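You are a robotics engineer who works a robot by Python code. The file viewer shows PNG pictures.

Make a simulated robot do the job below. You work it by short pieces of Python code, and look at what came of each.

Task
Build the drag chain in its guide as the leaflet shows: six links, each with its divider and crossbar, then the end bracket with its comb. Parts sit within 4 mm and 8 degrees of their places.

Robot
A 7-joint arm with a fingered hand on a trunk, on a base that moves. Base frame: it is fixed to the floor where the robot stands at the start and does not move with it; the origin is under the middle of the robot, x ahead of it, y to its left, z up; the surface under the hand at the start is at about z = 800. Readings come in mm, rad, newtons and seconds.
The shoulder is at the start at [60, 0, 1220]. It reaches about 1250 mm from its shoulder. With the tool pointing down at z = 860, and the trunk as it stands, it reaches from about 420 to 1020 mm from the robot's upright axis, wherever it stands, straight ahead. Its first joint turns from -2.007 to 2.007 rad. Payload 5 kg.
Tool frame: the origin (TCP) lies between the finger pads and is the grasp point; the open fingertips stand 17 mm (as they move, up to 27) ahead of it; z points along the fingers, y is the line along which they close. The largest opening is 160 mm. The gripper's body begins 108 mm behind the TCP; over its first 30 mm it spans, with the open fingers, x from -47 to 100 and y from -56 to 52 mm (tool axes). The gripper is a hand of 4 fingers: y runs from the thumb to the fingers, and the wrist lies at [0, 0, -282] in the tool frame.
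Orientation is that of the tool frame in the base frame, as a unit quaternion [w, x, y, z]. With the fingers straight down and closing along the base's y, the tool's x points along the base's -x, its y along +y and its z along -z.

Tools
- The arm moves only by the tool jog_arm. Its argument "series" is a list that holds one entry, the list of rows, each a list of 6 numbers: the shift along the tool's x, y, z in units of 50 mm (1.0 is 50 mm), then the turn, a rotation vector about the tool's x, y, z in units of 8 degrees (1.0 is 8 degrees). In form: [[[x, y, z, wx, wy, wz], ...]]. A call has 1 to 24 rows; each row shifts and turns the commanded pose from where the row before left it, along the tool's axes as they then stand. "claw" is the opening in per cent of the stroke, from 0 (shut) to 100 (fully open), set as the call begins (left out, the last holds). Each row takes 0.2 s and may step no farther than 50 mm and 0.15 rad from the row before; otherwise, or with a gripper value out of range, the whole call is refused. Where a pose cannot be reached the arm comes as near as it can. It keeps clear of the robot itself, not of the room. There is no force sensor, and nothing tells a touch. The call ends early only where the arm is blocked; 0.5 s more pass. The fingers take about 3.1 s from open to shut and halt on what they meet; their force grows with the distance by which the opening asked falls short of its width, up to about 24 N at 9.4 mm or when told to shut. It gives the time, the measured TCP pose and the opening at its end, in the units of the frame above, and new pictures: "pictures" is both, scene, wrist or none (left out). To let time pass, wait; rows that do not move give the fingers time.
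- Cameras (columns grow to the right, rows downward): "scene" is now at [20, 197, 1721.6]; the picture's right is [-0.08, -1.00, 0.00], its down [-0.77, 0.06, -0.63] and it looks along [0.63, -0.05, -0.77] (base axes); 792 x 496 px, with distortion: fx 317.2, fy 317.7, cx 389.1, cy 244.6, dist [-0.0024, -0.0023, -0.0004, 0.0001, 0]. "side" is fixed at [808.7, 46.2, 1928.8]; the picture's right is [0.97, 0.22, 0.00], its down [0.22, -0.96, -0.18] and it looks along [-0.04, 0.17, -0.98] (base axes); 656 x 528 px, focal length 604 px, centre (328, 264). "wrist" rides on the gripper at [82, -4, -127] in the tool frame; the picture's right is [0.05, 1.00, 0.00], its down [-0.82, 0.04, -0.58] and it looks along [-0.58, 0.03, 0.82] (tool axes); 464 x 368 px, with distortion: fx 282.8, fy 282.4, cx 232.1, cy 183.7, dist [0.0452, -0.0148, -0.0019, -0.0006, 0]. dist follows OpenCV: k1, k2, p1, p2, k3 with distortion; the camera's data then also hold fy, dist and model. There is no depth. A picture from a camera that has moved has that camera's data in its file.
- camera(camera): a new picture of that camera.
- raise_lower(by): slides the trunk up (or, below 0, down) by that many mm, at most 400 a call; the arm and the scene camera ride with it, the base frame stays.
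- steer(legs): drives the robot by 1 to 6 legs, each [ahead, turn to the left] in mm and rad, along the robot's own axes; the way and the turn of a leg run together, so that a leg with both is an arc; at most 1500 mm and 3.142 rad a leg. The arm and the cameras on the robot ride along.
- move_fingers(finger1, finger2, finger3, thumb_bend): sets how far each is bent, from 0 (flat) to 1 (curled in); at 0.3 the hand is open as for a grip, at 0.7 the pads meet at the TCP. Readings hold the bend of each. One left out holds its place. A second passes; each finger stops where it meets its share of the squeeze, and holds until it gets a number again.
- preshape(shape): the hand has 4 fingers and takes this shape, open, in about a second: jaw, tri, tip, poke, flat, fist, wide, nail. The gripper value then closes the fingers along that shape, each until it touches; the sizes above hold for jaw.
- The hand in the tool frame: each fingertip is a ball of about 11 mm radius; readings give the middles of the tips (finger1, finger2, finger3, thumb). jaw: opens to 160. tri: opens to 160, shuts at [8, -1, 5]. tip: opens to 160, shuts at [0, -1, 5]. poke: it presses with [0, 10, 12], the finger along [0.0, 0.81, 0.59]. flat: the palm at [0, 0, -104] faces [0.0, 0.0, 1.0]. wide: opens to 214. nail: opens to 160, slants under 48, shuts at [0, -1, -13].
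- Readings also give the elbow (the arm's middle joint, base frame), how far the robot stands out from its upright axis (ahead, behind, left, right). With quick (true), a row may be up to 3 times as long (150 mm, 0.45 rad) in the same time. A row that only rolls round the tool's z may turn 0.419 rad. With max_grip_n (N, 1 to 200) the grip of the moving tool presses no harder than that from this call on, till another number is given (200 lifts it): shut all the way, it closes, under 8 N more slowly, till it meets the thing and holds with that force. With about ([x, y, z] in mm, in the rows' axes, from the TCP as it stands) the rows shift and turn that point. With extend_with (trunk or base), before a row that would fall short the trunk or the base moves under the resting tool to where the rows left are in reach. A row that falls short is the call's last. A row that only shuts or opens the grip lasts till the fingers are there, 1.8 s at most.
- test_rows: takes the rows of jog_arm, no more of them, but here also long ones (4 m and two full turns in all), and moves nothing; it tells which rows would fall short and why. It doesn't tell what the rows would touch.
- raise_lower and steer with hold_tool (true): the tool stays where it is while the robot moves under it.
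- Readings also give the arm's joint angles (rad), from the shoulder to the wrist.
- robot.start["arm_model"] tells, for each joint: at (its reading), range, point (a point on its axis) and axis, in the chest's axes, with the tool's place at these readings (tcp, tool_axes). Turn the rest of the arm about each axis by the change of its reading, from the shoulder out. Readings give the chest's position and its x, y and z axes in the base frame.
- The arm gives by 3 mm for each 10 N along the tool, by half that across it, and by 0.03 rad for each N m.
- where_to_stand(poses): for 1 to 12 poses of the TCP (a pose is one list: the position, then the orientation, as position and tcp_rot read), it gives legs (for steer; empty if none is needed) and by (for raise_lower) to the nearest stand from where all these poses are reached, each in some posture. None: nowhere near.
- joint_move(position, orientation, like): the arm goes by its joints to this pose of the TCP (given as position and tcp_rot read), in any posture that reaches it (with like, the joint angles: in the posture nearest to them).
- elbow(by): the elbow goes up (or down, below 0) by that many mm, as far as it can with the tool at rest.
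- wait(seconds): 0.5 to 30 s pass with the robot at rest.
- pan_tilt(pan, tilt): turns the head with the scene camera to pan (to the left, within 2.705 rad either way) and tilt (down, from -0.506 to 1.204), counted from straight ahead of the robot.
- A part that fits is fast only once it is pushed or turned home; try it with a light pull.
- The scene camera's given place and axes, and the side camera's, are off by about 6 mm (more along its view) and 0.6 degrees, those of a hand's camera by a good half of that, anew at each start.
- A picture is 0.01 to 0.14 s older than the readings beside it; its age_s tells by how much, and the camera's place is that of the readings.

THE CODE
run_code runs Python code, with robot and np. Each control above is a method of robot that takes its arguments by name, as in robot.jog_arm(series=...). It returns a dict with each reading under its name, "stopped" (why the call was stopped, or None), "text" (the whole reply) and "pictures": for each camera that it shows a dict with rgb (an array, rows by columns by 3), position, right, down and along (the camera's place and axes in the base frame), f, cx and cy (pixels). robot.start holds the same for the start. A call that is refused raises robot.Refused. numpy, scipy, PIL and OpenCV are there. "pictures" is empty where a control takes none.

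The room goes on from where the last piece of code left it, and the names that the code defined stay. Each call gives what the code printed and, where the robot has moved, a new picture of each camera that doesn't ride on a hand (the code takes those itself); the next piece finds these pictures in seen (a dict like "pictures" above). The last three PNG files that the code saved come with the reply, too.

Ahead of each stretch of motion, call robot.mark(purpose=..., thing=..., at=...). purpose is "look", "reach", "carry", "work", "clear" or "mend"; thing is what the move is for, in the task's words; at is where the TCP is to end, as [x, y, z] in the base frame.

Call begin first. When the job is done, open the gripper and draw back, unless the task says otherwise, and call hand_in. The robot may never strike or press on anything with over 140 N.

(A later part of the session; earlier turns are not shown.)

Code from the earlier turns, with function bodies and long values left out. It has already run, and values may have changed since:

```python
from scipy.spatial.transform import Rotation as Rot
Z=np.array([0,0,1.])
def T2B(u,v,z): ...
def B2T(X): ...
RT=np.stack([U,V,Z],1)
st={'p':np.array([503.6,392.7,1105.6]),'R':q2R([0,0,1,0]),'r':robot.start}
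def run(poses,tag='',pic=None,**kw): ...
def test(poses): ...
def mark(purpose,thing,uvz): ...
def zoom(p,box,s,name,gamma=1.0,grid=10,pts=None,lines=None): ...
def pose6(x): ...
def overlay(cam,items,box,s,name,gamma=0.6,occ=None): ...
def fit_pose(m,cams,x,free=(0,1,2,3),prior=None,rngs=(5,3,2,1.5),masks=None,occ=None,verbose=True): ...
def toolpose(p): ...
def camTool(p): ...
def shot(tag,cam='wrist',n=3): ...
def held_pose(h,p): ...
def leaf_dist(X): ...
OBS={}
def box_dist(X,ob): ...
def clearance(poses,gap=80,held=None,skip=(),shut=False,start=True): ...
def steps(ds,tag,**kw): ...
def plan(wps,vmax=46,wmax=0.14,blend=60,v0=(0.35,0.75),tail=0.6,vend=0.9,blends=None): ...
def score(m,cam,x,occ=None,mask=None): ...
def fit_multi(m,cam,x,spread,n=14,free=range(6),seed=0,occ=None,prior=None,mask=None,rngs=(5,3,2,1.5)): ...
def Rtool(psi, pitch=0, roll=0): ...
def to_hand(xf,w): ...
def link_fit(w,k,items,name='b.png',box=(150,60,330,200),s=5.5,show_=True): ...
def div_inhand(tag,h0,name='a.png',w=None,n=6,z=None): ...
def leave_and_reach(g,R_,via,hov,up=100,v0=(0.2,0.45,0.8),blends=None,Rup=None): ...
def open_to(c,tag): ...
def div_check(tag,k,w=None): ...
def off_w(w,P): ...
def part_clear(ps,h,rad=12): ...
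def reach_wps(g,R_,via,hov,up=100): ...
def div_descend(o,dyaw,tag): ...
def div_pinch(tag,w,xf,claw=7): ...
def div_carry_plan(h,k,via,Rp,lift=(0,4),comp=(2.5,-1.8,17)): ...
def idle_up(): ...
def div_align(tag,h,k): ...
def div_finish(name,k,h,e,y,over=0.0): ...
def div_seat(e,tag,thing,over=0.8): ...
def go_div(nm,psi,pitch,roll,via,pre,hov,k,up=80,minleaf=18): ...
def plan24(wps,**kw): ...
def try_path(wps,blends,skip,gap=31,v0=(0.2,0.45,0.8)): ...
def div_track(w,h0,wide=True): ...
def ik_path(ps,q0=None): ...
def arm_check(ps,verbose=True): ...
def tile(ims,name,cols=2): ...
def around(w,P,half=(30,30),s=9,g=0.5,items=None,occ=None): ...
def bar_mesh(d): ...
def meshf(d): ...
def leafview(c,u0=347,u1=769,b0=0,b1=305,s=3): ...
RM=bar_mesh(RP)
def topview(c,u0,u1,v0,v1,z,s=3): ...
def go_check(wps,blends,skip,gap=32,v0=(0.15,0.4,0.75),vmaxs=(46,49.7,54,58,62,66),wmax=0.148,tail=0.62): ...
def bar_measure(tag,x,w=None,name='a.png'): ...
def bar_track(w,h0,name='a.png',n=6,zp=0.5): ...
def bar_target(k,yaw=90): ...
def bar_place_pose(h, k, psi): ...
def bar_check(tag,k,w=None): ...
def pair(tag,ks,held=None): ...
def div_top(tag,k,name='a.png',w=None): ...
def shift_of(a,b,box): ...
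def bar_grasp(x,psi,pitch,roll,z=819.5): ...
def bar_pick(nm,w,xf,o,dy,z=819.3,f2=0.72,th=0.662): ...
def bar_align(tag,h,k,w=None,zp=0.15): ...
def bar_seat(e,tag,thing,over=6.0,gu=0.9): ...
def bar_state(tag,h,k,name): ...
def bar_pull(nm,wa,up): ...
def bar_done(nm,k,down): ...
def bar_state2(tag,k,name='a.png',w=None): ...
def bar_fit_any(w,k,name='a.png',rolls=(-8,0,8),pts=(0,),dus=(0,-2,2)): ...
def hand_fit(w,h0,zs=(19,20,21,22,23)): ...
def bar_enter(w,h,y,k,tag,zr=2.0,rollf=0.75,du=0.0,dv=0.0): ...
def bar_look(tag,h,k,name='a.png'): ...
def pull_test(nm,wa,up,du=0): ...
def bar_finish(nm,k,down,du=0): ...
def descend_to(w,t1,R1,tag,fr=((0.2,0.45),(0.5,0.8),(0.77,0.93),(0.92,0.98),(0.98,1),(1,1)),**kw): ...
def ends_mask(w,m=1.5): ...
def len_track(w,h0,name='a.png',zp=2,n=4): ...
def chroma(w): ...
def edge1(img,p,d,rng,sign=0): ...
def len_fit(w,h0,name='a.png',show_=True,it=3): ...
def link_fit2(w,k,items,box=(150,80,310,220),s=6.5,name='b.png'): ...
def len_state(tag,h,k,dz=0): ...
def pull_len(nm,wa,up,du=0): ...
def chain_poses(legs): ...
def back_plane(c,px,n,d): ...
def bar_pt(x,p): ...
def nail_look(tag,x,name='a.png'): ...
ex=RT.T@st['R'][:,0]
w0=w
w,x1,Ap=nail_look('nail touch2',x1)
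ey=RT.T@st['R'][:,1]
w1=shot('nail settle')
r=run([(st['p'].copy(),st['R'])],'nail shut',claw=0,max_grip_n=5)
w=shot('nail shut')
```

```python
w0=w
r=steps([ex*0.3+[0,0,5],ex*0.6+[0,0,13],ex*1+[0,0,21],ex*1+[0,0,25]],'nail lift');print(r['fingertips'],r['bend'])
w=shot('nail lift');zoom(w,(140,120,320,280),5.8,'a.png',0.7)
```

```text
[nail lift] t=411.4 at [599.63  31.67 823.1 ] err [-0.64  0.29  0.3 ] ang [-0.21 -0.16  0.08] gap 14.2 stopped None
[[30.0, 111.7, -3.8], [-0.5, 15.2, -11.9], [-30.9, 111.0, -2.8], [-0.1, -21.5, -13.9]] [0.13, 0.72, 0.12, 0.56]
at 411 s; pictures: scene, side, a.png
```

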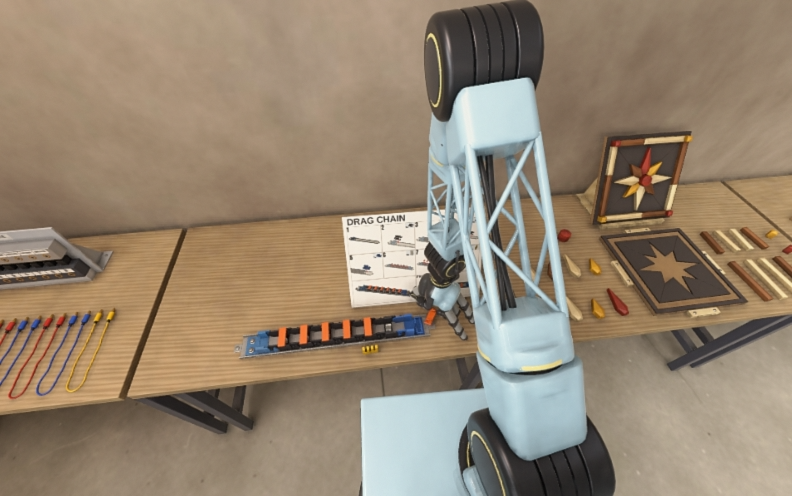

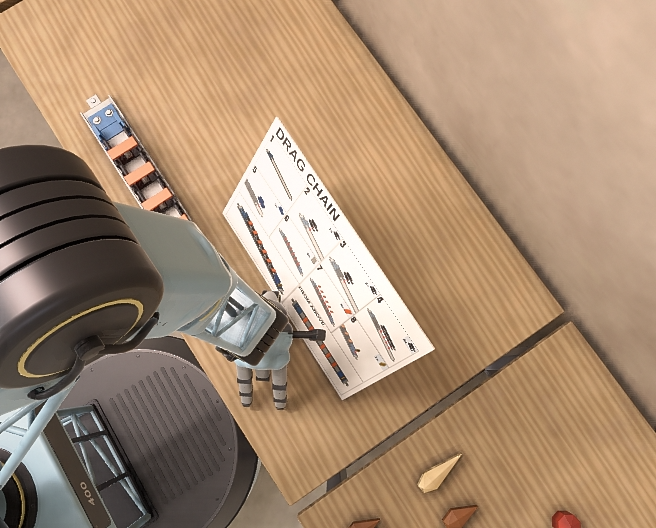

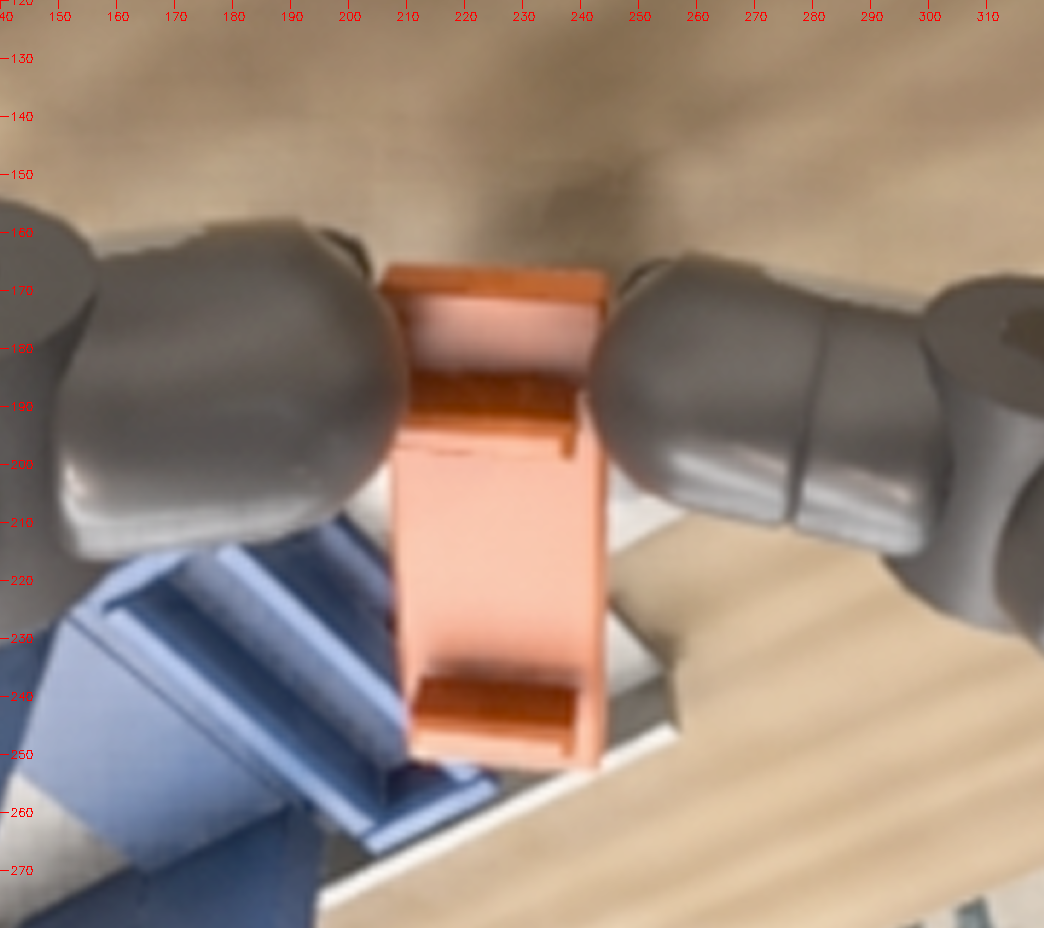

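```python
def nail_track(w,h0,name='a.png',box=(150,130,310,290),n=6,sp=(0.8,0.8,0.8,1.5,2,2),pr=(3,3,1.5,5,5,5)):
    c=camTool(w);mk=ends_mask(w,2.0)
    h=fit_multi(RM,c,h0,list(sp),n=n,prior=list(pr),mask=mk,rngs=(3,2,1.5,1.2))
    t,R=pose6(h);print('A end',t+R@[28,0,8.8],'B end',t+R@[-28,0,8.8],'world',held_pose(h,w),'B world',bar_pt(held_pose(h,w),(-28,0,8.8)))
    overlay(c,[(RM,h,(0,255,0))],box,6.3,name,0.7);return h
h0=to_hand(x1,w0);print(h0)
hN=nail_track(w,h0+[0,-0.5,1.5,-2.5,2,0]);wNl=w
```

```text
[-23.32  -0.29 -14.13  -0.09  -6.28  -5.26]
best [-23.55  -0.1  -13.52  -3.88  -3.86  -5.62] score 7.34
A end [ 3.79 -1.09 -2.9 ] B end [-51.95   2.69  -6.67] world [585.28  13.44 837.3   55.3    3.81 173.77] B world [569.83 -10.55 830.43]
at 411 s; pictures: a.png
```

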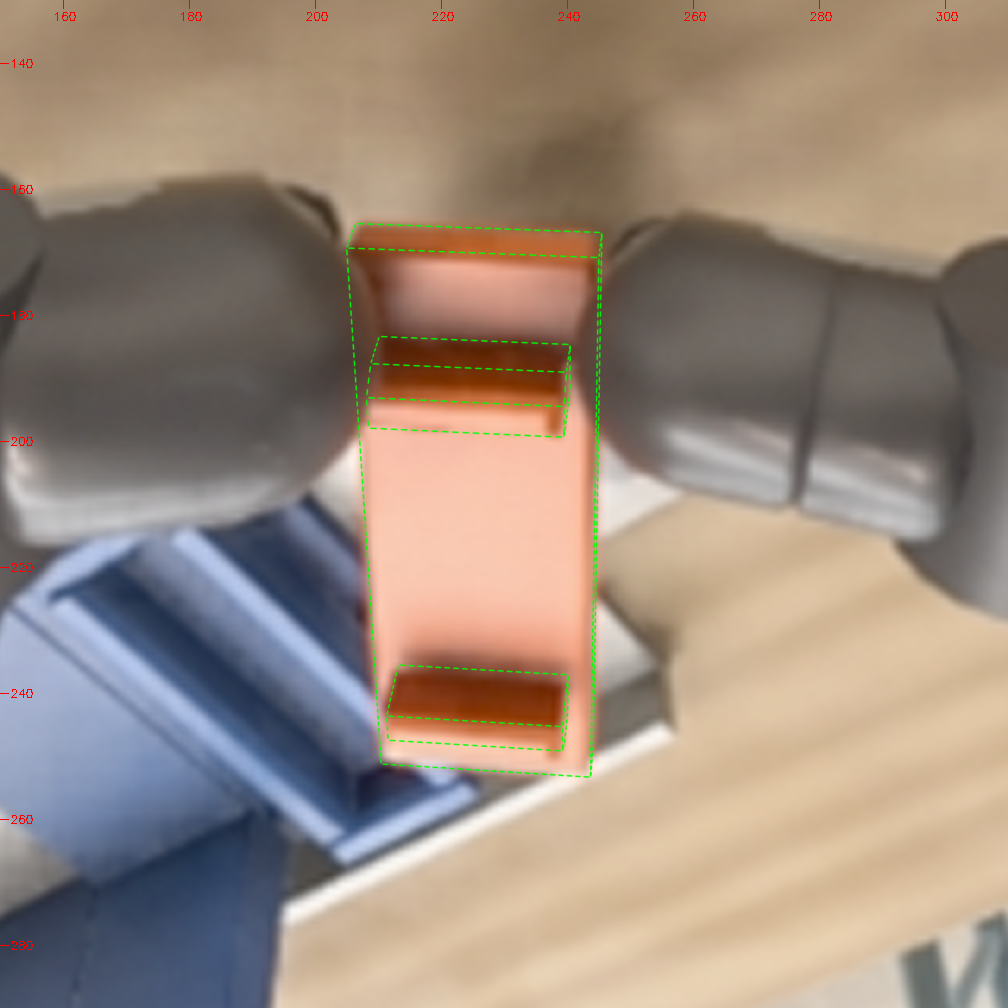

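```python
OBS.pop('fallen',None);OBS['chain']=(np.array([275.,-2,799.8,0,0,0]),(253,30),44);OBS['guide end']=(np.array([562.,-3,799.8,0,0,0]),(36,34),16)
c0=B2T(st['p']);psi=16;Rf=Rtool(psi,80,0);Bt=np.array([-52,2.7,-6.7]);Bw=np.array([780,-15,800.])
gF=Bw-RT.T@Rf@Bt;print(gF)
wps=[(c0+[10,0,25],Rtool(48,2,0)),((700,12,862),Rtool(18,14,0)),((775,8,868),Rtool(4,48,0)),(gF+[0,0,9],Rf)]
psF=plan(wps,blends=[16,45,20],wmax=0.125,v0=(0.2,0.5,0.8));print(len(psF));fa,mg,Q=arm_check(psF);print(Q[::2]);print(test(psF))
def wrist_clear(ps,r=80):
    W=np.array([B2T(p+R@[0,0,-282]) for p,R in ps]);return 'wrist: table %.0f'%(W[:,2].min()-r-800),{k:round(float((box_dist(W,ob)-r).min())) for k,ob in OBS.items() if k in('chain','comb','guide end')},'leaflet %.0f'%(leaf_dist(W)-r).min()
print(clearance(psF,gap=30,shut=True),wrist_clear(psF));print('B z',[round(B2T(p+R@Bt)[2]) for p,R in psF])
a=np.array([np.cos(np.radians(psi)),np.sin(np.radians(psi)),0])
def arc_pose(phi,rad,th,Bw=Bw):
    R=Rtool(psi,th,0);P=Bw+a*rad*np.cos(np.radians(phi))+Z*rad*np.sin(np.radians(phi));return (T2B(*(P-RT.T@R@[0,2.7,-3.2])),R)
arc=[arc_pose(*x) for x in((76,51,80),(90,50,80),(110,49,80),(130,48,72),(148,47,62))]
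for p_ in arc: print(B2T(p_[0]),clearance([p_],gap=30,shut=True,start=False),wrist_clear([p_]))
_=arm_check(psF+arc)
```

```text
[794.28  -8.1  850.05]
21
forearm (145.5, 20) end q [-0.32  1.26 -0.03  2.38  1.46 -1.4   2.07] margin [1.64 0.96 2.4  0.06 1.4  0.61 0.93] min|j6| 0.02 max step [0.16 0.09 0.15 0.03 0.06 0.13 0.13] elbow [ 469.   85. 1335.]
[[-0.16  0.71 -0.13  2.4   1.26  0.07  1.03]
 [-0.08  0.66 -0.07  2.45  1.33 -0.02  1.06]
 [ 0.14  0.65  0.13  2.48  1.29 -0.23  1.25]
 [ 0.18  0.65  0.16  2.5   1.28 -0.36  1.45]
 [ 0.1   0.7   0.15  2.5   1.31 -0.59  1.59]
 [ 0.01  0.79  0.12  2.47  1.39 -0.8   1.7 ]
 [-0.1   0.9   0.09  2.44  1.44 -1.    1.82]
 [-0.21  1.06  0.03  2.43  1.42 -1.2   1.95]
 [-0.29  1.21 -0.02  2.39  1.45 -1.36  2.05]
 [-0.31  1.25 -0.03  2.38  1.46 -1.39  2.07]
 [-0.32  1.26 -0.03  2.38  1.46 -1.4   2.07]]
every row is in reach
fingertips at the last pose, as now bent (base frame): [[753.0, -186.0, 890.0], [786.0, -95.0, 861.0], [745.0, -181.0, 830.0], [801.0, -61.0, 862.0]]
{'leaflet': (30.6, 0, [0.0, -28.0, 4.0]), 'table': (5.6, 0, [0.0, -28.0, 4.0]), 'forearm': (141.4, 0, None), 'chain': (22.8, 21, [0.0, 0.0, -256.0]), 'guide end': (4.7, 0, [0.0, -28.0, 4.0])} ('wrist: table 28', {'chain': 3, 'comb': 56, 'guide end': 24}, 'leaflet 123')
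B z [837, 848, 853, 854, 855, 855, 854, 850, 846, 842, 838, 834, 829, 824, 819, 814, 811, 810, 809, 809, 809]
[794.15  -8.14 848.93] {'leaflet': (58.2, 0, [0.0, -60.0, -58.0]), 'table': (7.0, 0, [-30.0, 92.0, 5.0]), 'forearm': (140.5, 0, None), 'chain': (15.5, 0, [0.0, 0.0, -256.0]), 'guide end': (16.6, 0, [0.0, 0.0, -176.0])} ('wrist: table 18', {'chain': -4, 'comb': 51, 'guide end': 15}, 'leaflet 119')
[782.29 -11.54 849.44] {'leaflet': (61.4, 0, [0.0, -60.0, -58.0]), 'table': (7.5, 0, [-30.0, 92.0, 5.0]), 'forearm': (143.7, 0, None), 'chain': (15.0, 0, [0.0, 0.0, -256.0]), 'guide end': (14.2, 0, [0.0, 0.0, -176.0])} ('wrist: table 18', {'chain': -2, 'comb': 41, 'guide end': 18}, 'leaflet 122')
[766.18 -16.16 845.49] {'leaflet': (63.5, 0, [0.0, -60.0, -58.0]), 'table': (3.6, 0, [-30.0, 92.0, 5.0]), 'forearm': (145.9, 0, None), 'chain': (9.7, 0, [0.0, 0.0, -229.0]), 'guide end': (8.7, 0, [0.0, 0.0, -150.0])} ('wrist: table 14', {'chain': -1, 'comb': 27, 'guide end': 20}, 'leaflet 124')
[752.52 -20.07 835.78] {'leaflet': (65.5, 0, [0.0, -60.0, -58.0]), 'table': (-5.8, 0, [-30.0, 92.0, 5.0]), 'forearm': (161.0, 0, None), 'chain': (22.8, 0, [0.0, 0.0, -203.0]), 'guide end': (16.1, 0, [0.0, 0.0, -150.0])} ('wrist: table 43', {'chain': 21, 'comb': 42, 'guide end': 45}, 'leaflet 139')
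[743.66 -22.61 823.4 ] {'leaflet': (65.2, 0, [0.0, -60.0, -58.0]), 'table': (-16.9, 0, [-30.0, 92.0, 5.0]), 'forearm': (174.9, 0, None)} ('wrist: table 76', {'chain': 47, 'comb': 73, 'guide end': 72}, 'leaflet 153')
forearm (140.5, 21) end q [-0.25  1.15  0.09  2.45  1.35 -1.22  2.06] margin [1.6  0.96 2.4  0.06 1.34 0.59 0.93] min|j6| 0.02 max step [0.16 0.09 0.15 0.05 0.11 0.13 0.13] elbow [ 498.   77. 1387.]
at 411 s; pictures: scene, side
```

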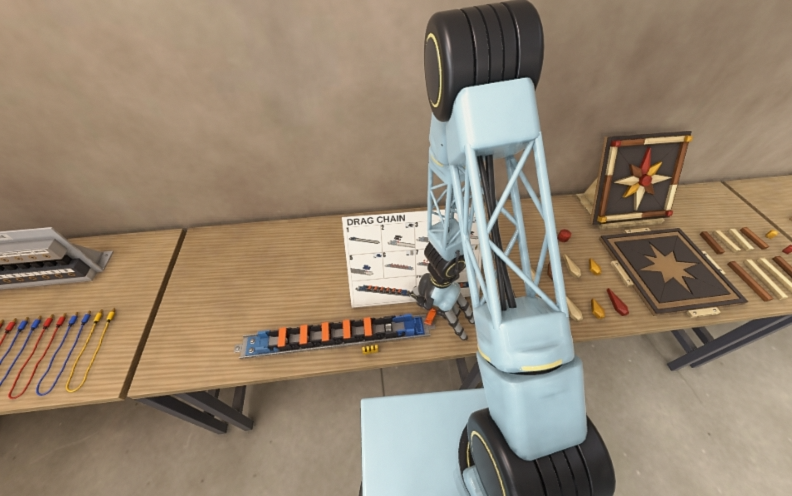

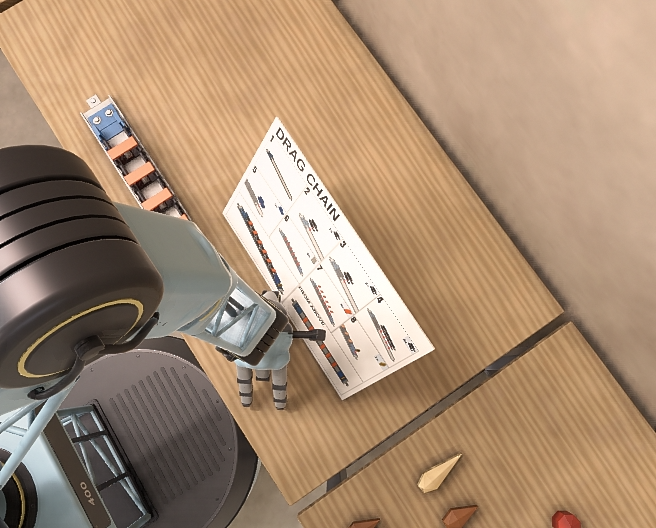

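```python
psi=18;thF=78;Rf=Rtool(psi,thF,0);Bw=np.array([805,-20,800.]);gF=Bw-RT.T@Rf@Bt;print(gF)
a=np.array([np.cos(np.radians(psi)),np.sin(np.radians(psi)),0])
wps=[(c0+[10,0,25],Rtool(48,2,0)),((705,14,862),Rtool(18,13,0)),((795,10,866),Rtool(5,47,0)),(gF+[0,0,7],Rf)]
psF=plan(wps,blends=[16,45,20],wmax=0.125,v0=(0.2,0.5,0.8));print(len(psF));fa,mg,Q=arm_check(psF);tx=test(psF);print(tx.split('\n')[0])
cl=clearance(psF,gap=30,shut=True);print(cl,wrist_clear(psF,65))
arc=[arc_pose(*x,Bw=Bw) for x in((74,51,78),(90,50,78),(110,49,77),(130,48,70),(148,47,61))]
for p_ in arc: print(B2T(p_[0]),clearance([p_],gap=30,shut=True,start=False),wrist_clear([p_],65),'idle',B2T(p_[0]+p_[1]@[-30,95,5]))
assert 'every row' in tx and mg>0.04 and cl.get('chain',(99,))[0]>20 and cl['leaflet'][0]>20
mark('mend','dropped crossbar for link 6',gF);r=run(psF,'stand up');print(r['fingertips'],r['joint angles'])
w=shot('stand up');hN2=nail_track(w,hN);zoom(w,(0,0,464,368),2.3,'b.png',0.7)
```

```text
[820.68 -12.07 849.47]
21
forearm (147.6, 0) end q [-0.25  1.26 -0.05  2.42  1.34 -1.41  2.12] margin [1.7  0.96 2.42 0.07 1.49 0.6  0.89] min|j6| 0.01 max step [0.15 0.09 0.13 0.02 0.05 0.12 0.11] elbow [ 500.   93. 1333.]
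every row is in reach
{'leaflet': (30.6, 0, [0.0, -28.0, 4.0]), 'table': (5.6, 0, [0.0, -28.0, 4.0]), 'forearm': (141.4, 0, None), 'guide end': (4.7, 0, [0.0, -28.0, 4.0])} ('wrist: table 50', {'chain': 36, 'comb': 103, 'guide end': 51}, 'leaflet 141')
[820.51 -12.12 848.36] {'leaflet': (64.5, 0, [0.0, -60.0, -58.0]), 'table': (6.5, 0, [-30.0, 92.0, 5.0]), 'forearm': (156.0, 0, None)} ('wrist: table 42', {'chain': 31, 'comb': 99, 'guide end': 44}, 'leaflet 149') idle [ 848.59 -102.89  817.98]
[807.14 -16.46 849.33] {'leaflet': (68.7, 0, [0.0, -60.0, -58.0]), 'table': (7.5, 0, [-30.0, 92.0, 5.0]), 'forearm': (160.3, 0, None)} ('wrist: table 43', {'chain': 31, 'comb': 88, 'guide end': 48}, 'leaflet 153') idle [ 835.22 -107.23  818.95]
[791.19 -21.65 845.33] {'leaflet': (71.7, 0, [0.0, -60.0, -58.0]), 'table': (3.5, 0, [-30.0, 92.0, 5.0]), 'forearm': (164.9, 0, None)} ('wrist: table 44', {'chain': 34, 'comb': 77, 'guide end': 51}, 'leaflet 158') idle [ 818.76 -112.58  814.97]
[777.68 -26.04 835.68] {'leaflet': (73.5, 0, [0.0, -60.0, -58.0]), 'table': (-5.7, 0, [-30.0, 92.0, 5.0]), 'forearm': (177.6, 0, None)} ('wrist: table 67', {'chain': 51, 'comb': 88, 'guide end': 71}, 'leaflet 171') idle [ 801.75 -118.11  805.77]
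[768.92 -28.88 823.35] {'leaflet': (73.0, 0, [0.0, -60.0, -58.0]), 'table': (-16.8, 0, [-30.0, 92.0, 5.0]), 'forearm': (189.0, 0, None)} ('wrist: table 95', {'chain': 72, 'comb': 112, 'guide end': 95}, 'leaflet 182') idle [ 788.6  -122.38  794.69]
[stand up] t=415.9 at [820.13 -11.99 857.3 ] err [-0.55  0.07  0.83] ang [-0.33  0.16 -0.22] gap 11.2 stopped None
[[30.1, 108.5, -3.4], [0.2, 15.2, -11.0], [-30.0, 112.0, -5.1], [-0.1, -21.5, -13.9]] [-0.297, 1.255, -0.089, 2.421, 1.344, -1.36, 2.119]
best [-27.34   0.03  -6.15  -4.69  -1.7  -12.25] score 4.67
A end [ 0.45 -0.38  3.27] B end [-55.34   4.2    1.61] world [809.7  -15.38 831.63  37.43 -75.25 148.61] B world [812.59 -18.94 802.64]
at 416 s; pictures: scene, side, a.png, b.png
```

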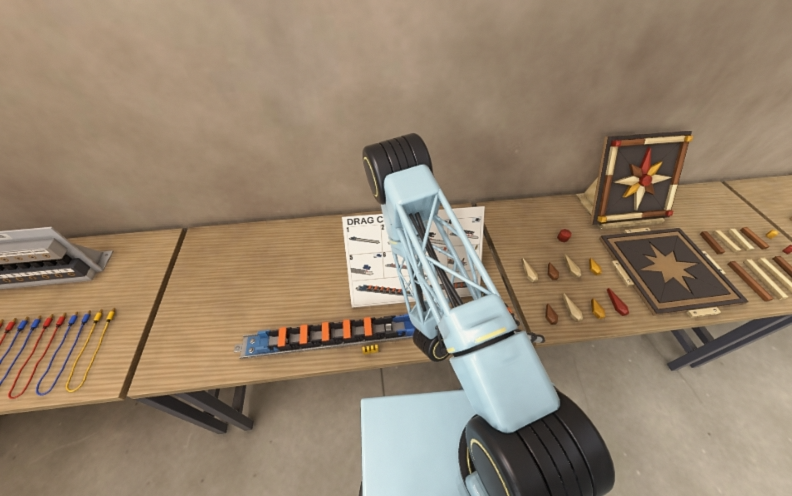

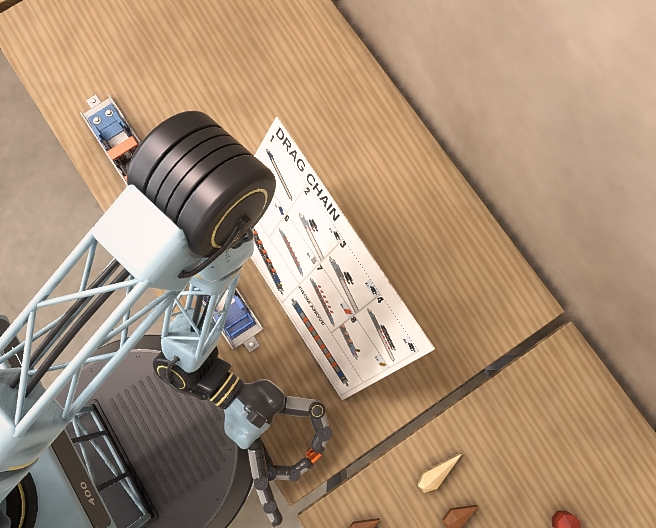

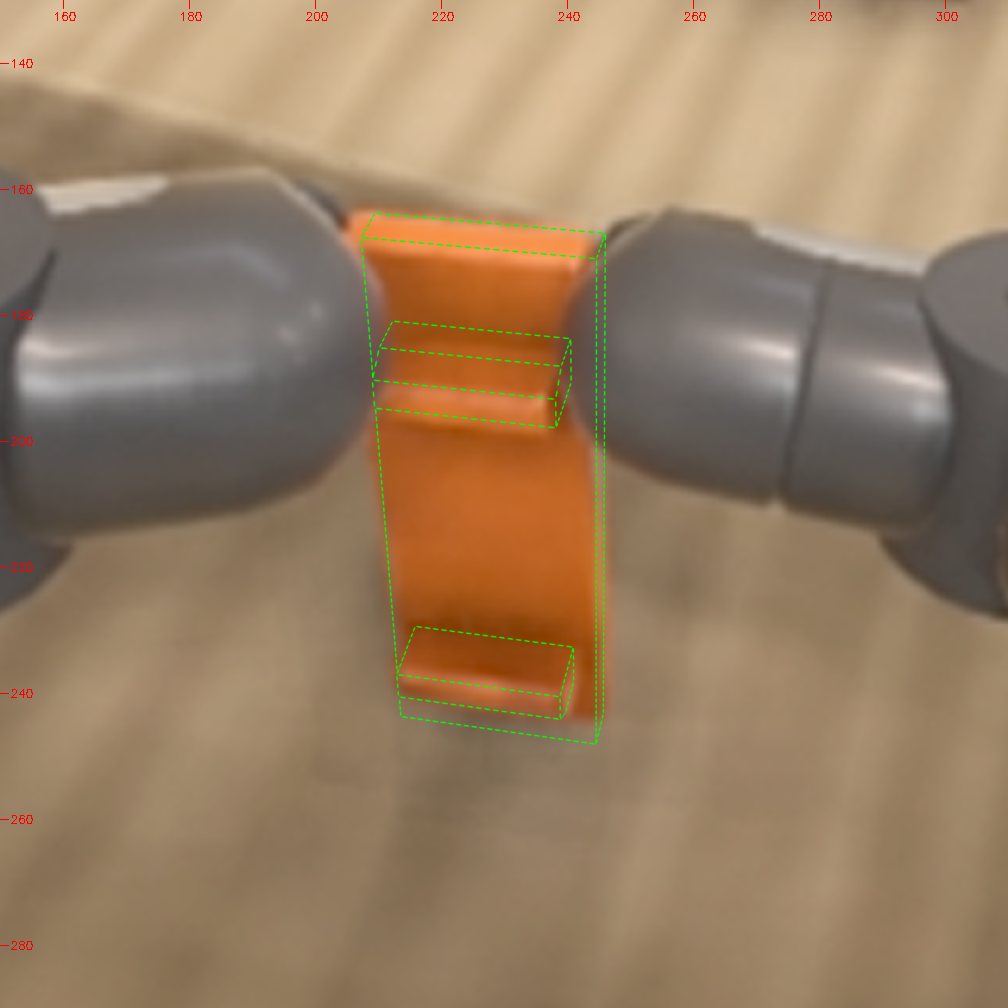

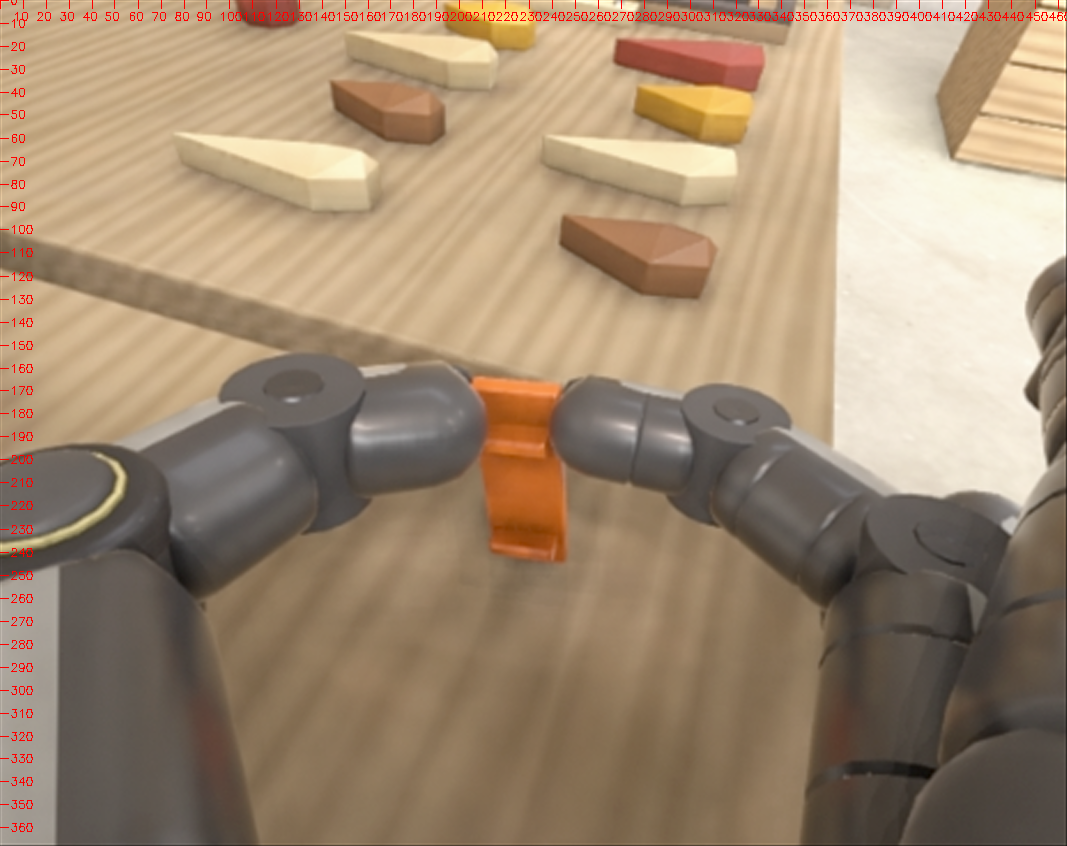

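```python
def hinge_pose(h,ang,P=(0,0,-3.2)):
    t,R=pose6(h);Q=Rot.from_rotvec([0,np.radians(ang),0]).as_matrix();t2=np.array(P)+Q@(t-np.array(P));e=Rot.from_matrix(Q@R).as_euler('ZYX',degrees=True);return np.r_[t2,e]
print(hinge_pose(hN,0),hN)
c=camTool(w);mk=ends_mask(w,2.0);res=[]
for ang in(3,6,9,12,15):
    for yw in(0,-2):
        x0=hinge_pose(hN,ang);x0[3]+=yw
        y_=fit_pose(RM,[c],x0,free=range(6),prior=[1.5,2,0.8,4,2,3],masks=[mk],rngs=(2.5,1.5,1.2),verbose=False);res.append((score(RM,c,y_,None,mk),y_,ang))
res.sort(key=lambda a:-a[0])
for s_,y_,ang in res[:6]:
    t,R=pose6(y_);xw=held_pose(y_,w);print('%.2f'%s_,ang,y_,'A',t+R@[28,0,8.8],'B',t+R@[-28,0,8.8],'Bw',bar_pt(xw,(-28,0,8.8)),'Aw',bar_pt(xw,(28,0,8.8)))
hN2=res[0][1];overlay(c,[(RM,hN2,(0,255,0)),(RM,hinge_pose(hN,8),(0,255,255))],(170,140,290,270),8,'a.png',0.7)
```

```text
[-23.55  -0.1  -13.52  -3.88  -3.86  -5.62] [-23.55  -0.1  -13.52  -3.88  -3.86  -5.62]
5.55 12 [-24.57  -0.31  -8.32  -6.16   8.28 -11.98] A [ 4.41 -1.6  -3.83] B [-50.69   4.35   4.24] Bw [816.01 -17.98 806.63] Aw [817.72 -10.97 862.16]
5.51 12 [-25.01  -0.05  -7.7   -5.24   8.25 -10.34] A [ 3.97 -1.12 -3.15] B [-51.22   3.94   4.89] Bw [816.38 -17.43 805.97] Aw [818.42 -11.25 861.59]
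5.45 15 [-25.49   0.14  -7.07  -5.09   8.1   -9.27] A [ 3.47 -1.02 -2.42] B [-51.75   3.9    5.48] Bw [816.81 -17.26 805.32] Aw [819.03 -11.17 860.95]
5.45 9 [-25.92  -0.12  -7.92  -6.16   3.6  -11.69] A [ 2.59 -1.41 -1.07] B [-52.98   4.59   2.44] Bw [813.95 -18.91 804.77] Aw [819.98 -10.45 859.8 ]
5.35 15 [-25.75   0.13  -6.65  -5.91   8.19  -8.43] A [ 3.18 -1.57 -2.03] B [-51.95   4.14   5.95] Bw [817.29 -17.36 805.03] Aw [819.16 -10.54 860.58]
5.31 9 [-25.22   0.04  -8.81  -4.75   4.46  -9.13] A [ 3.38 -0.94 -2.32] B [-52.25   3.69   2.03] Bw [813.44 -18.12 805.56] Aw [819.12 -11.22 860.84]
at 416 s; pictures: a.png
```

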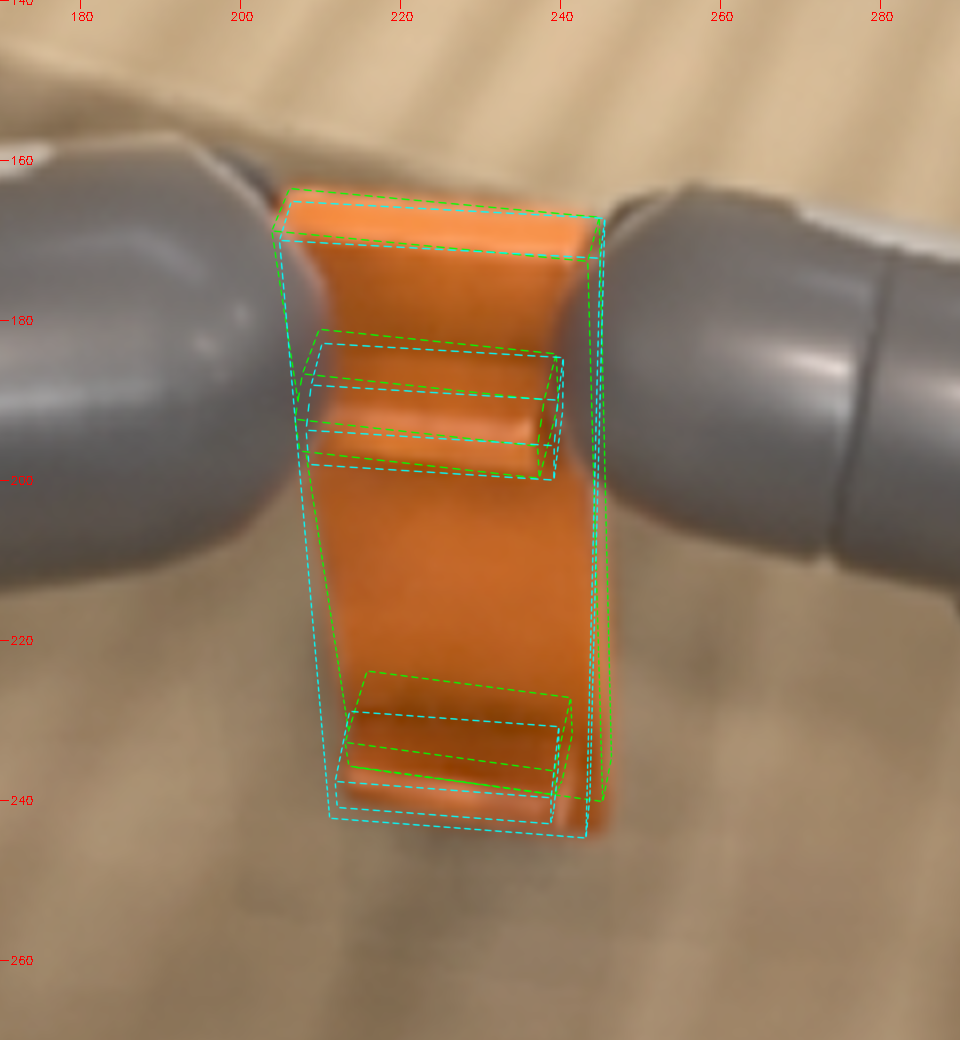

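```python
Ph=np.array([0,-1,-3.2]);hh=hinge_pose(hN,7.5);xw=held_pose(hh,w);t,R=toolpose(w);Pw=B2T(t+R@Ph);Bc=bar_pt(xw,(-28,0,8.8));print(Pw,Bc)
dv_=Pw-Bc;r0=np.hypot(dv_@a,dv_[2]);phi0=np.degrees(np.arctan2(dv_[2],dv_@a));print(r0,phi0)
Pc=B2T(st['p']+st['R']@Ph);B0=Pc-a*(dv_@a)-Z*dv_[2];B0[2]-=Bc[2]-1.0-799.8;print(B0)
def arc_pose2(phi,rad,th,da=0):
    R=Rtool(psi,th,0);P=B0+a*(rad*np.cos(np.radians(phi))-da)+Z*rad*np.sin(np.radians(phi));return (T2B(*(P-RT.T@R@Ph)),R)
seq=[(phi0,r0+2.5,78),(phi0,r0+0.3,78),(phi0+1,r0-1.0,78),(phi0+5,r0-1.4,78),(93,r0-1.5,78),(100,r0-1.6,78),(107,r0-1.6,77.5),(112,r0-1.6,77),(114,r0-1.6,76.5)]
ps=[arc_pose2(*x) for x in seq];print(np.array([B2T(p) for p,R in ps]));print(clearance(ps,gap=30,shut=True),wrist_clear(ps,65))
r=run(ps,'lean over');print(r['fingertips'])
w=shot('lean over');zoom(w,(150,120,310,280),6.3,'a.png',0.7)
```

```text
[817.61 -11.65 857.72] [811.43 -17.71 806.25]
52.056068541967896 81.44168160262541
[810.03 -14.48 800.21]
[[821.03 -11.95 853.5 ]
 [820.72 -12.05 851.32]
 [819.7  -12.38 850.16]
 [816.3  -13.49 850.11]
 [810.8  -15.28 850.04]
 [804.98 -17.17 849.24]
 [799.28 -19.02 847.77]
 [795.33 -20.3  846.28]
 [793.78 -20.81 845.56]]
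{'leaflet': (65.6, 3, [0.0, -60.0, -58.0]), 'table': (3.7, 9, [-30.0, 92.0, 5.0]), 'forearm': (157.1, 3, None)} ('wrist: table 43', {'chain': 31, 'comb': 81, 'guide end': 46}, 'leaflet 150')
[lean over] t=418.2 at [794.   -21.86 846.1 ] err [ 0.22 -1.05  0.54] ang [-0.04 -0.14 -0.02] gap 11.1 stopped None
[[30.4, 110.0, -3.2], [0.2, 15.2, -11.0], [-30.1, 109.7, -2.6], [-0.1, -21.5, -13.9]]
at 418 s; pictures: scene, side, a.png
```

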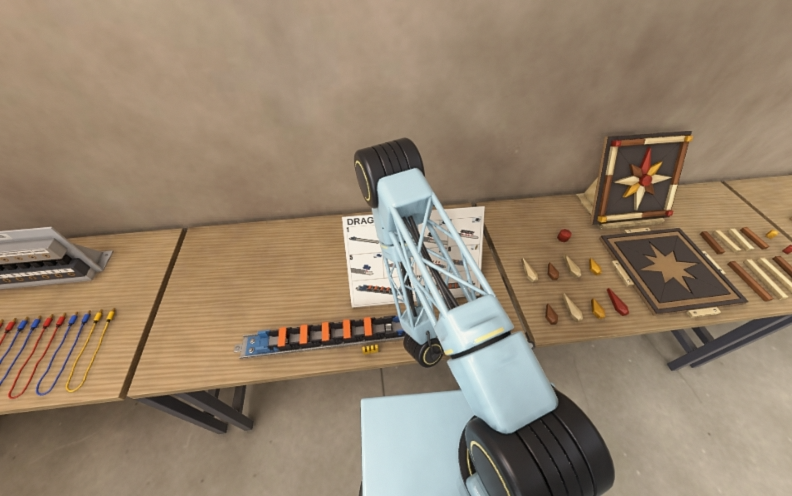

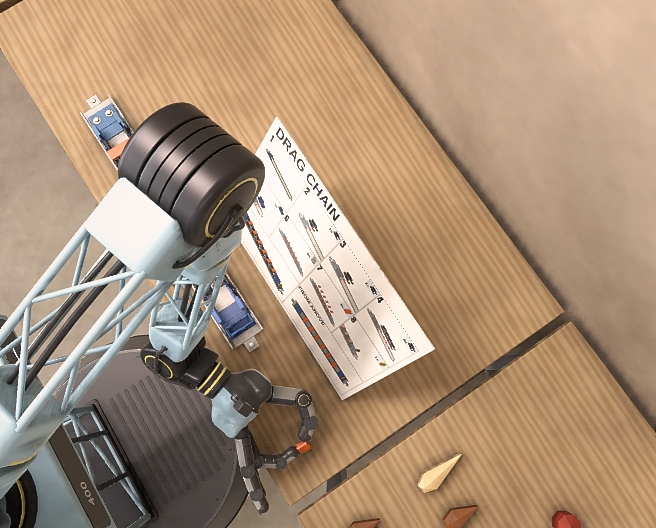

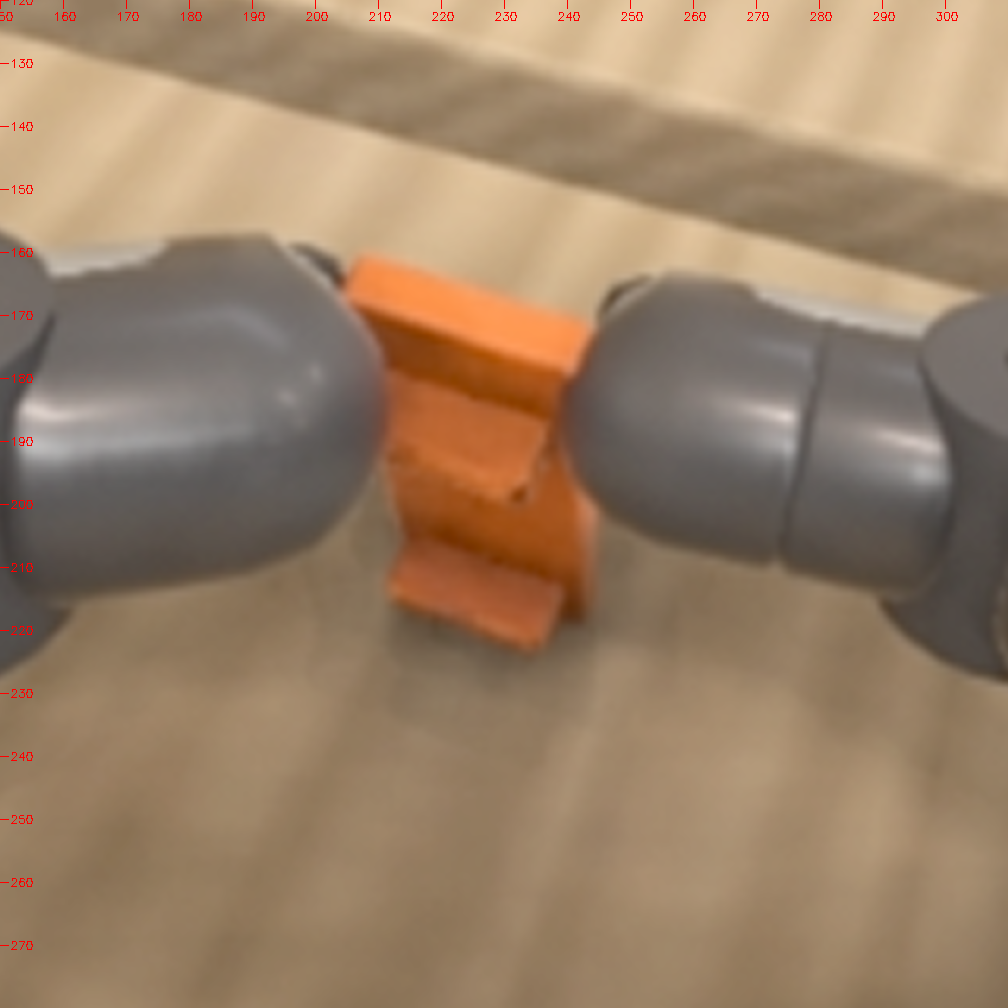

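```python
c=camTool(w);mk=ends_mask(w,2.0);res=[]
def twist(h,ang):
    t,R=pose6(h);P=t+R@[0,0,8.8];R2=R@Rot.from_rotvec([np.radians(ang),0,0]).as_matrix();return np.r_[P-R2@[0,0,8.8],Rot.from_matrix(R2).as_euler('ZYX',degrees=True)]
for ang in(24,30,36,42):
    for tw in(-6,-12,-18):
      for dz in(0,-1.5):
        x0=twist(hinge_pose(hN,ang),tw);x0[2]+=dz;x0[0]+=1
        y_=fit_pose(RM,[c],x0,free=range(6),prior=[2,2,1.5,5,4,5],masks=[mk],rngs=(3,2,1.5,1.2),verbose=False);res.append((score(RM,c,y_,None,mk),y_,ang))
res.sort(key=lambda a:-a[0])
for s_,y_,ang in res[:5]:
    t,R=pose6(y_);xw=held_pose(y_,w);d_=bar_pt(xw,(28,0,8.8))-bar_pt(xw,(-28,0,8.8));print('%.2f'%s_,ang,y_,'A',t+R@[28,0,8.8],'Bw',bar_pt(xw,(-28,0,8.8)),'Aw',bar_pt(xw,(28,0,8.8)),'phi %.0f'%np.degrees(np.arctan2(d_[2],d_@a)),'lug dir',pose6(xw)[1]@[0,0,-1])
hN3=res[0][1];overlay(c,[(RM,hN3,(0,255,0))],(170,140,290,250),8,'a.png',0.7)
```

```text
5.12 30 [-24.38  -2.32  -0.75  -6.44  25.89 -24.39] A [ 4.54 -1.93 -5.77] Bw [802.5  -22.94 797.86] Aw [789.11 -21.27 852.21] phi 103 lug dir [-0.97  0.07 -0.24]
5.09 30 [-22.79  -2.23  -2.84  -5.53  26.67 -22.64] A [ 6.07 -1.62 -8.15] Bw [801.16 -22.82 799.99] Aw [787.33 -22.16 854.25] phi 103 lug dir [-0.97  0.05 -0.25]
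5.08 30 [-23.19  -2.22  -2.33  -5.61  26.38 -22.59] A [ 5.7  -1.66 -7.49] Bw [801.44 -22.77 799.42] Aw [787.85 -21.95 853.74] phi 103 lug dir [-0.97  0.05 -0.24]
5.06 30 [-22.51  -2.21  -3.21  -5.34  26.79 -22.21] A [ 6.34 -1.56 -8.55] Bw [800.92 -22.78 800.35] Aw [787.04 -22.32 854.61] phi 104 lug dir [-0.97  0.04 -0.25]
5.02 30 [-21.54  -2.32  -4.41  -5.53  27.06 -21.94] A [ 7.3  -1.81 -9.88] Bw [800.12 -22.94 801.67] Aw [785.95 -22.41 855.84] phi 104 lug dir [-0.97  0.03 -0.25]
at 418 s; pictures: a.png
```

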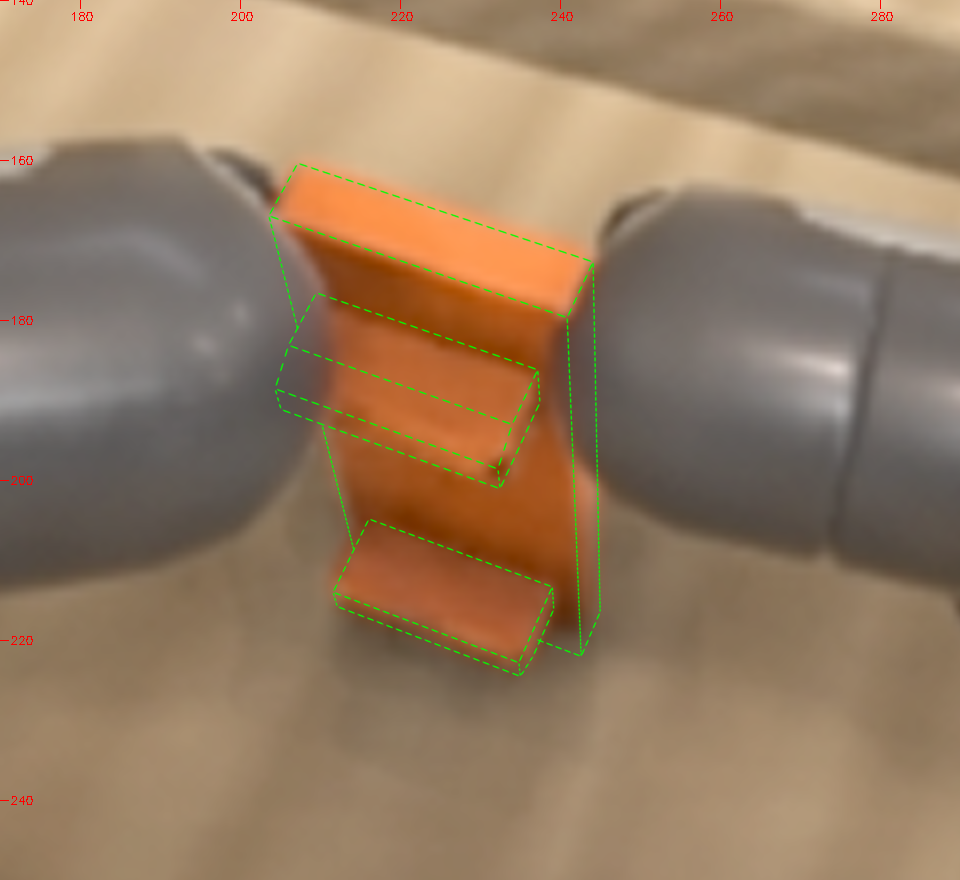

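```python
xw=held_pose(res[1][1],w);t,R=toolpose(w);Ph=np.array([0,-1,-4.5]);Pw=B2T(t+R@Ph);Bc=bar_pt(xw,(-28,0,8.8));Bc[2]=800.5
a2=np.array([np.cos(np.radians(9)),np.sin(np.radians(9)),0]);dv_=Pw-Bc;r0=np.hypot(dv_@a2,dv_[2]);phi0=np.degrees(np.arctan2(dv_[2],dv_@a2));print(r0,phi0)
Pc=B2T(st['p']+st['R']@Ph);B0=Pc-a2*(dv_@a2)-Z*dv_[2]
def arc_pose3(phi,rad,th,ps_):
    R=Rtool(ps_,th,0);P=B0+a2*rad*np.cos(np.radians(phi))+Z*rad*np.sin(np.radians(phi));return (T2B(*(P-RT.T@R@Ph)),R)
seq=[(phi0+4,r0-0.3,76.5,17.5),(phi0+11,r0-0.6,76,16),(phi0+19,r0-0.8,75,14.5),(phi0+27,r0-0.8,73,13),(phi0+35,r0-0.6,70,12),(phi0+42,r0-0.2,67,11),(phi0+47,r0+0.3,65,10),(phi0+49,r0+0.5,64,10)]
ps=[arc_pose3(*x) for x in seq];print(np.array([B2T(p) for p,R in ps]));cl=clearance(ps,gap=30,shut=True);print(cl,wrist_clear(ps,65))
for nm,P_,r_ in(('idle tip',(-30,110,-3),11),('idle mid',(-30,80,-58),14),('idle base',(-30,45,-108),16),('body',(-50,0,-108),0),('thumb base',(-50,-40,-135),5),('thumb joint',(-14,-55,-15),14)):
    print(nm,np.array([B2T(p+R@np.array(P_,float))[1:]-[0,r_] for p,R in ps]).round(0).tolist())
fa,mg,Q=arm_check(ps);tx=test(ps);print(tx.split('\n')[0])
```

```text
48.348697095248795 103.54906171871286
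[[790.66 -21.34 844.37]
 [785.37 -22.3  841.95]
 [779.69 -23.32 838.52]
 [774.38 -24.28 834.42]
 [769.49 -25.13 829.68]
 [765.54 -25.84 825.09]
 [762.84 -26.34 821.63]
 [761.84 -26.5  820.15]]
{'leaflet': (60.5, 8, [0.0, -60.0, -58.0]), 'table': (-20.5, 8, [-30.0, 92.0, 5.0]), 'forearm': (149.6, 7, None), 'chain': (22.3, 4, [0.0, 0.0, -229.0]), 'guide end': (19.0, 4, [0.0, 0.0, -150.0])} ('wrist: table 45', {'chain': 25, 'comb': 64, 'guide end': 46}, 'leaflet 143')
idle tip [[-129.0, 805.0], [-131.0, 803.0], [-132.0, 799.0], [-134.0, 796.0], [-135.0, 792.0], [-137.0, 788.0], [-137.0, 785.0], [-138.0, 784.0]]
idle mid [[-117.0, 815.0], [-117.0, 813.0], [-117.0, 811.0], [-117.0, 809.0], [-117.0, 807.0], [-117.0, 806.0], [-116.0, 805.0], [-117.0, 805.0]]
idle base [[-98.0, 824.0], [-96.0, 823.0], [-95.0, 821.0], [-93.0, 821.0], [-92.0, 822.0], [-91.0, 824.0], [-90.0, 824.0], [-90.0, 825.0]]
body [[-56.0, 821.0], [-55.0, 820.0], [-53.0, 818.0], [-51.0, 818.0], [-50.0, 820.0], [-49.0, 821.0], [-47.0, 822.0], [-47.0, 823.0]]
thumb base [[-26.0, 822.0], [-23.0, 821.0], [-20.0, 820.0], [-18.0, 821.0], [-16.0, 824.0], [-14.0, 827.0], [-12.0, 828.0], [-12.0, 829.0]]
thumb joint [[26.0, 820.0], [26.0, 818.0], [25.0, 815.0], [25.0, 811.0], [25.0, 808.0], [24.0, 804.0], [24.0, 801.0], [24.0, 800.0]]
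forearm (149.6, 6) end q [-0.24  1.15  0.06  2.41  1.44 -1.19  2.02] margin [1.63 1.44 2.5  0.15 1.39 0.65 0.88] min|j6| 1.19 max step [0.02 0.03 0.02 0.01 0.03 0.04 0.02] elbow [ 505.   79. 1382.]
every row is in reach
at 418 s; pictures: scene, side
```

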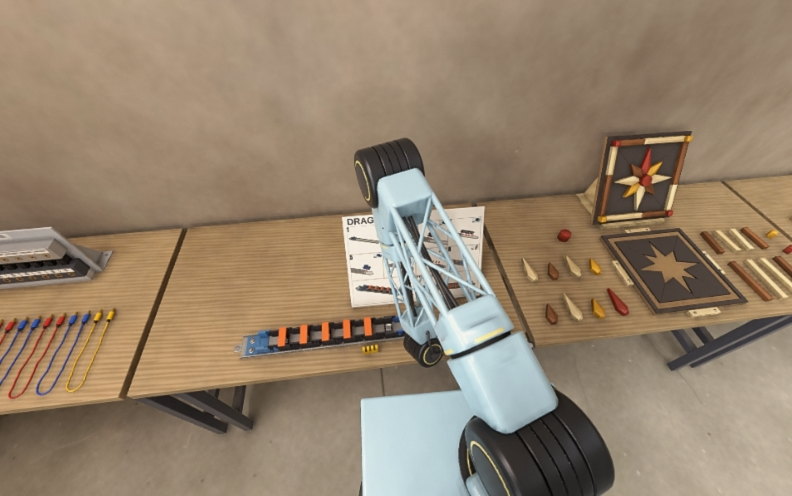

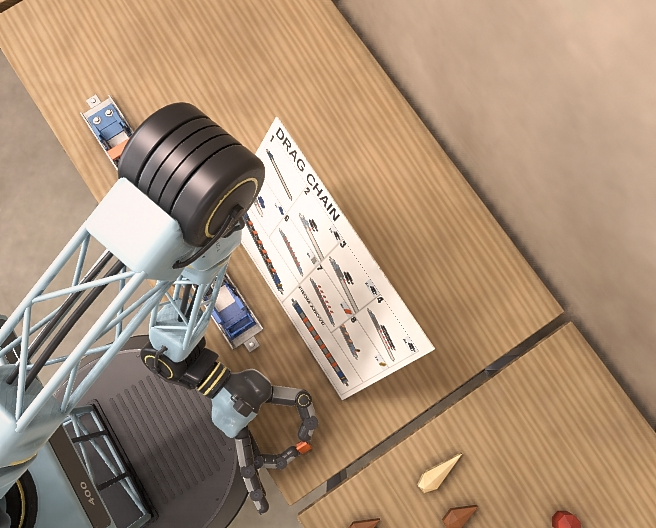

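```python
ps=ps[:6]+[arc_pose3(phi0+44.5,r0,66,10.5)]
r=run(ps,'lay over');print(r['fingertips'])
w=shot('lay over');zoom(w,(130,90,330,280),5.2,'a.png',0.7)
```

```text
[lay over] t=420.1 at [762.84 -27.26 826.2 ] err [-1.36 -1.17  2.84] ang [ 0.03 -0.08 -0.12] gap 0.0 stopped None
[[30.2, 123.7, -13.3], [-0.2, 8.4, -11.9], [-30.0, 123.5, -14.0], [0.0, -13.6, -14.0]]
at 420 s; pictures: scene, side, a.png
```

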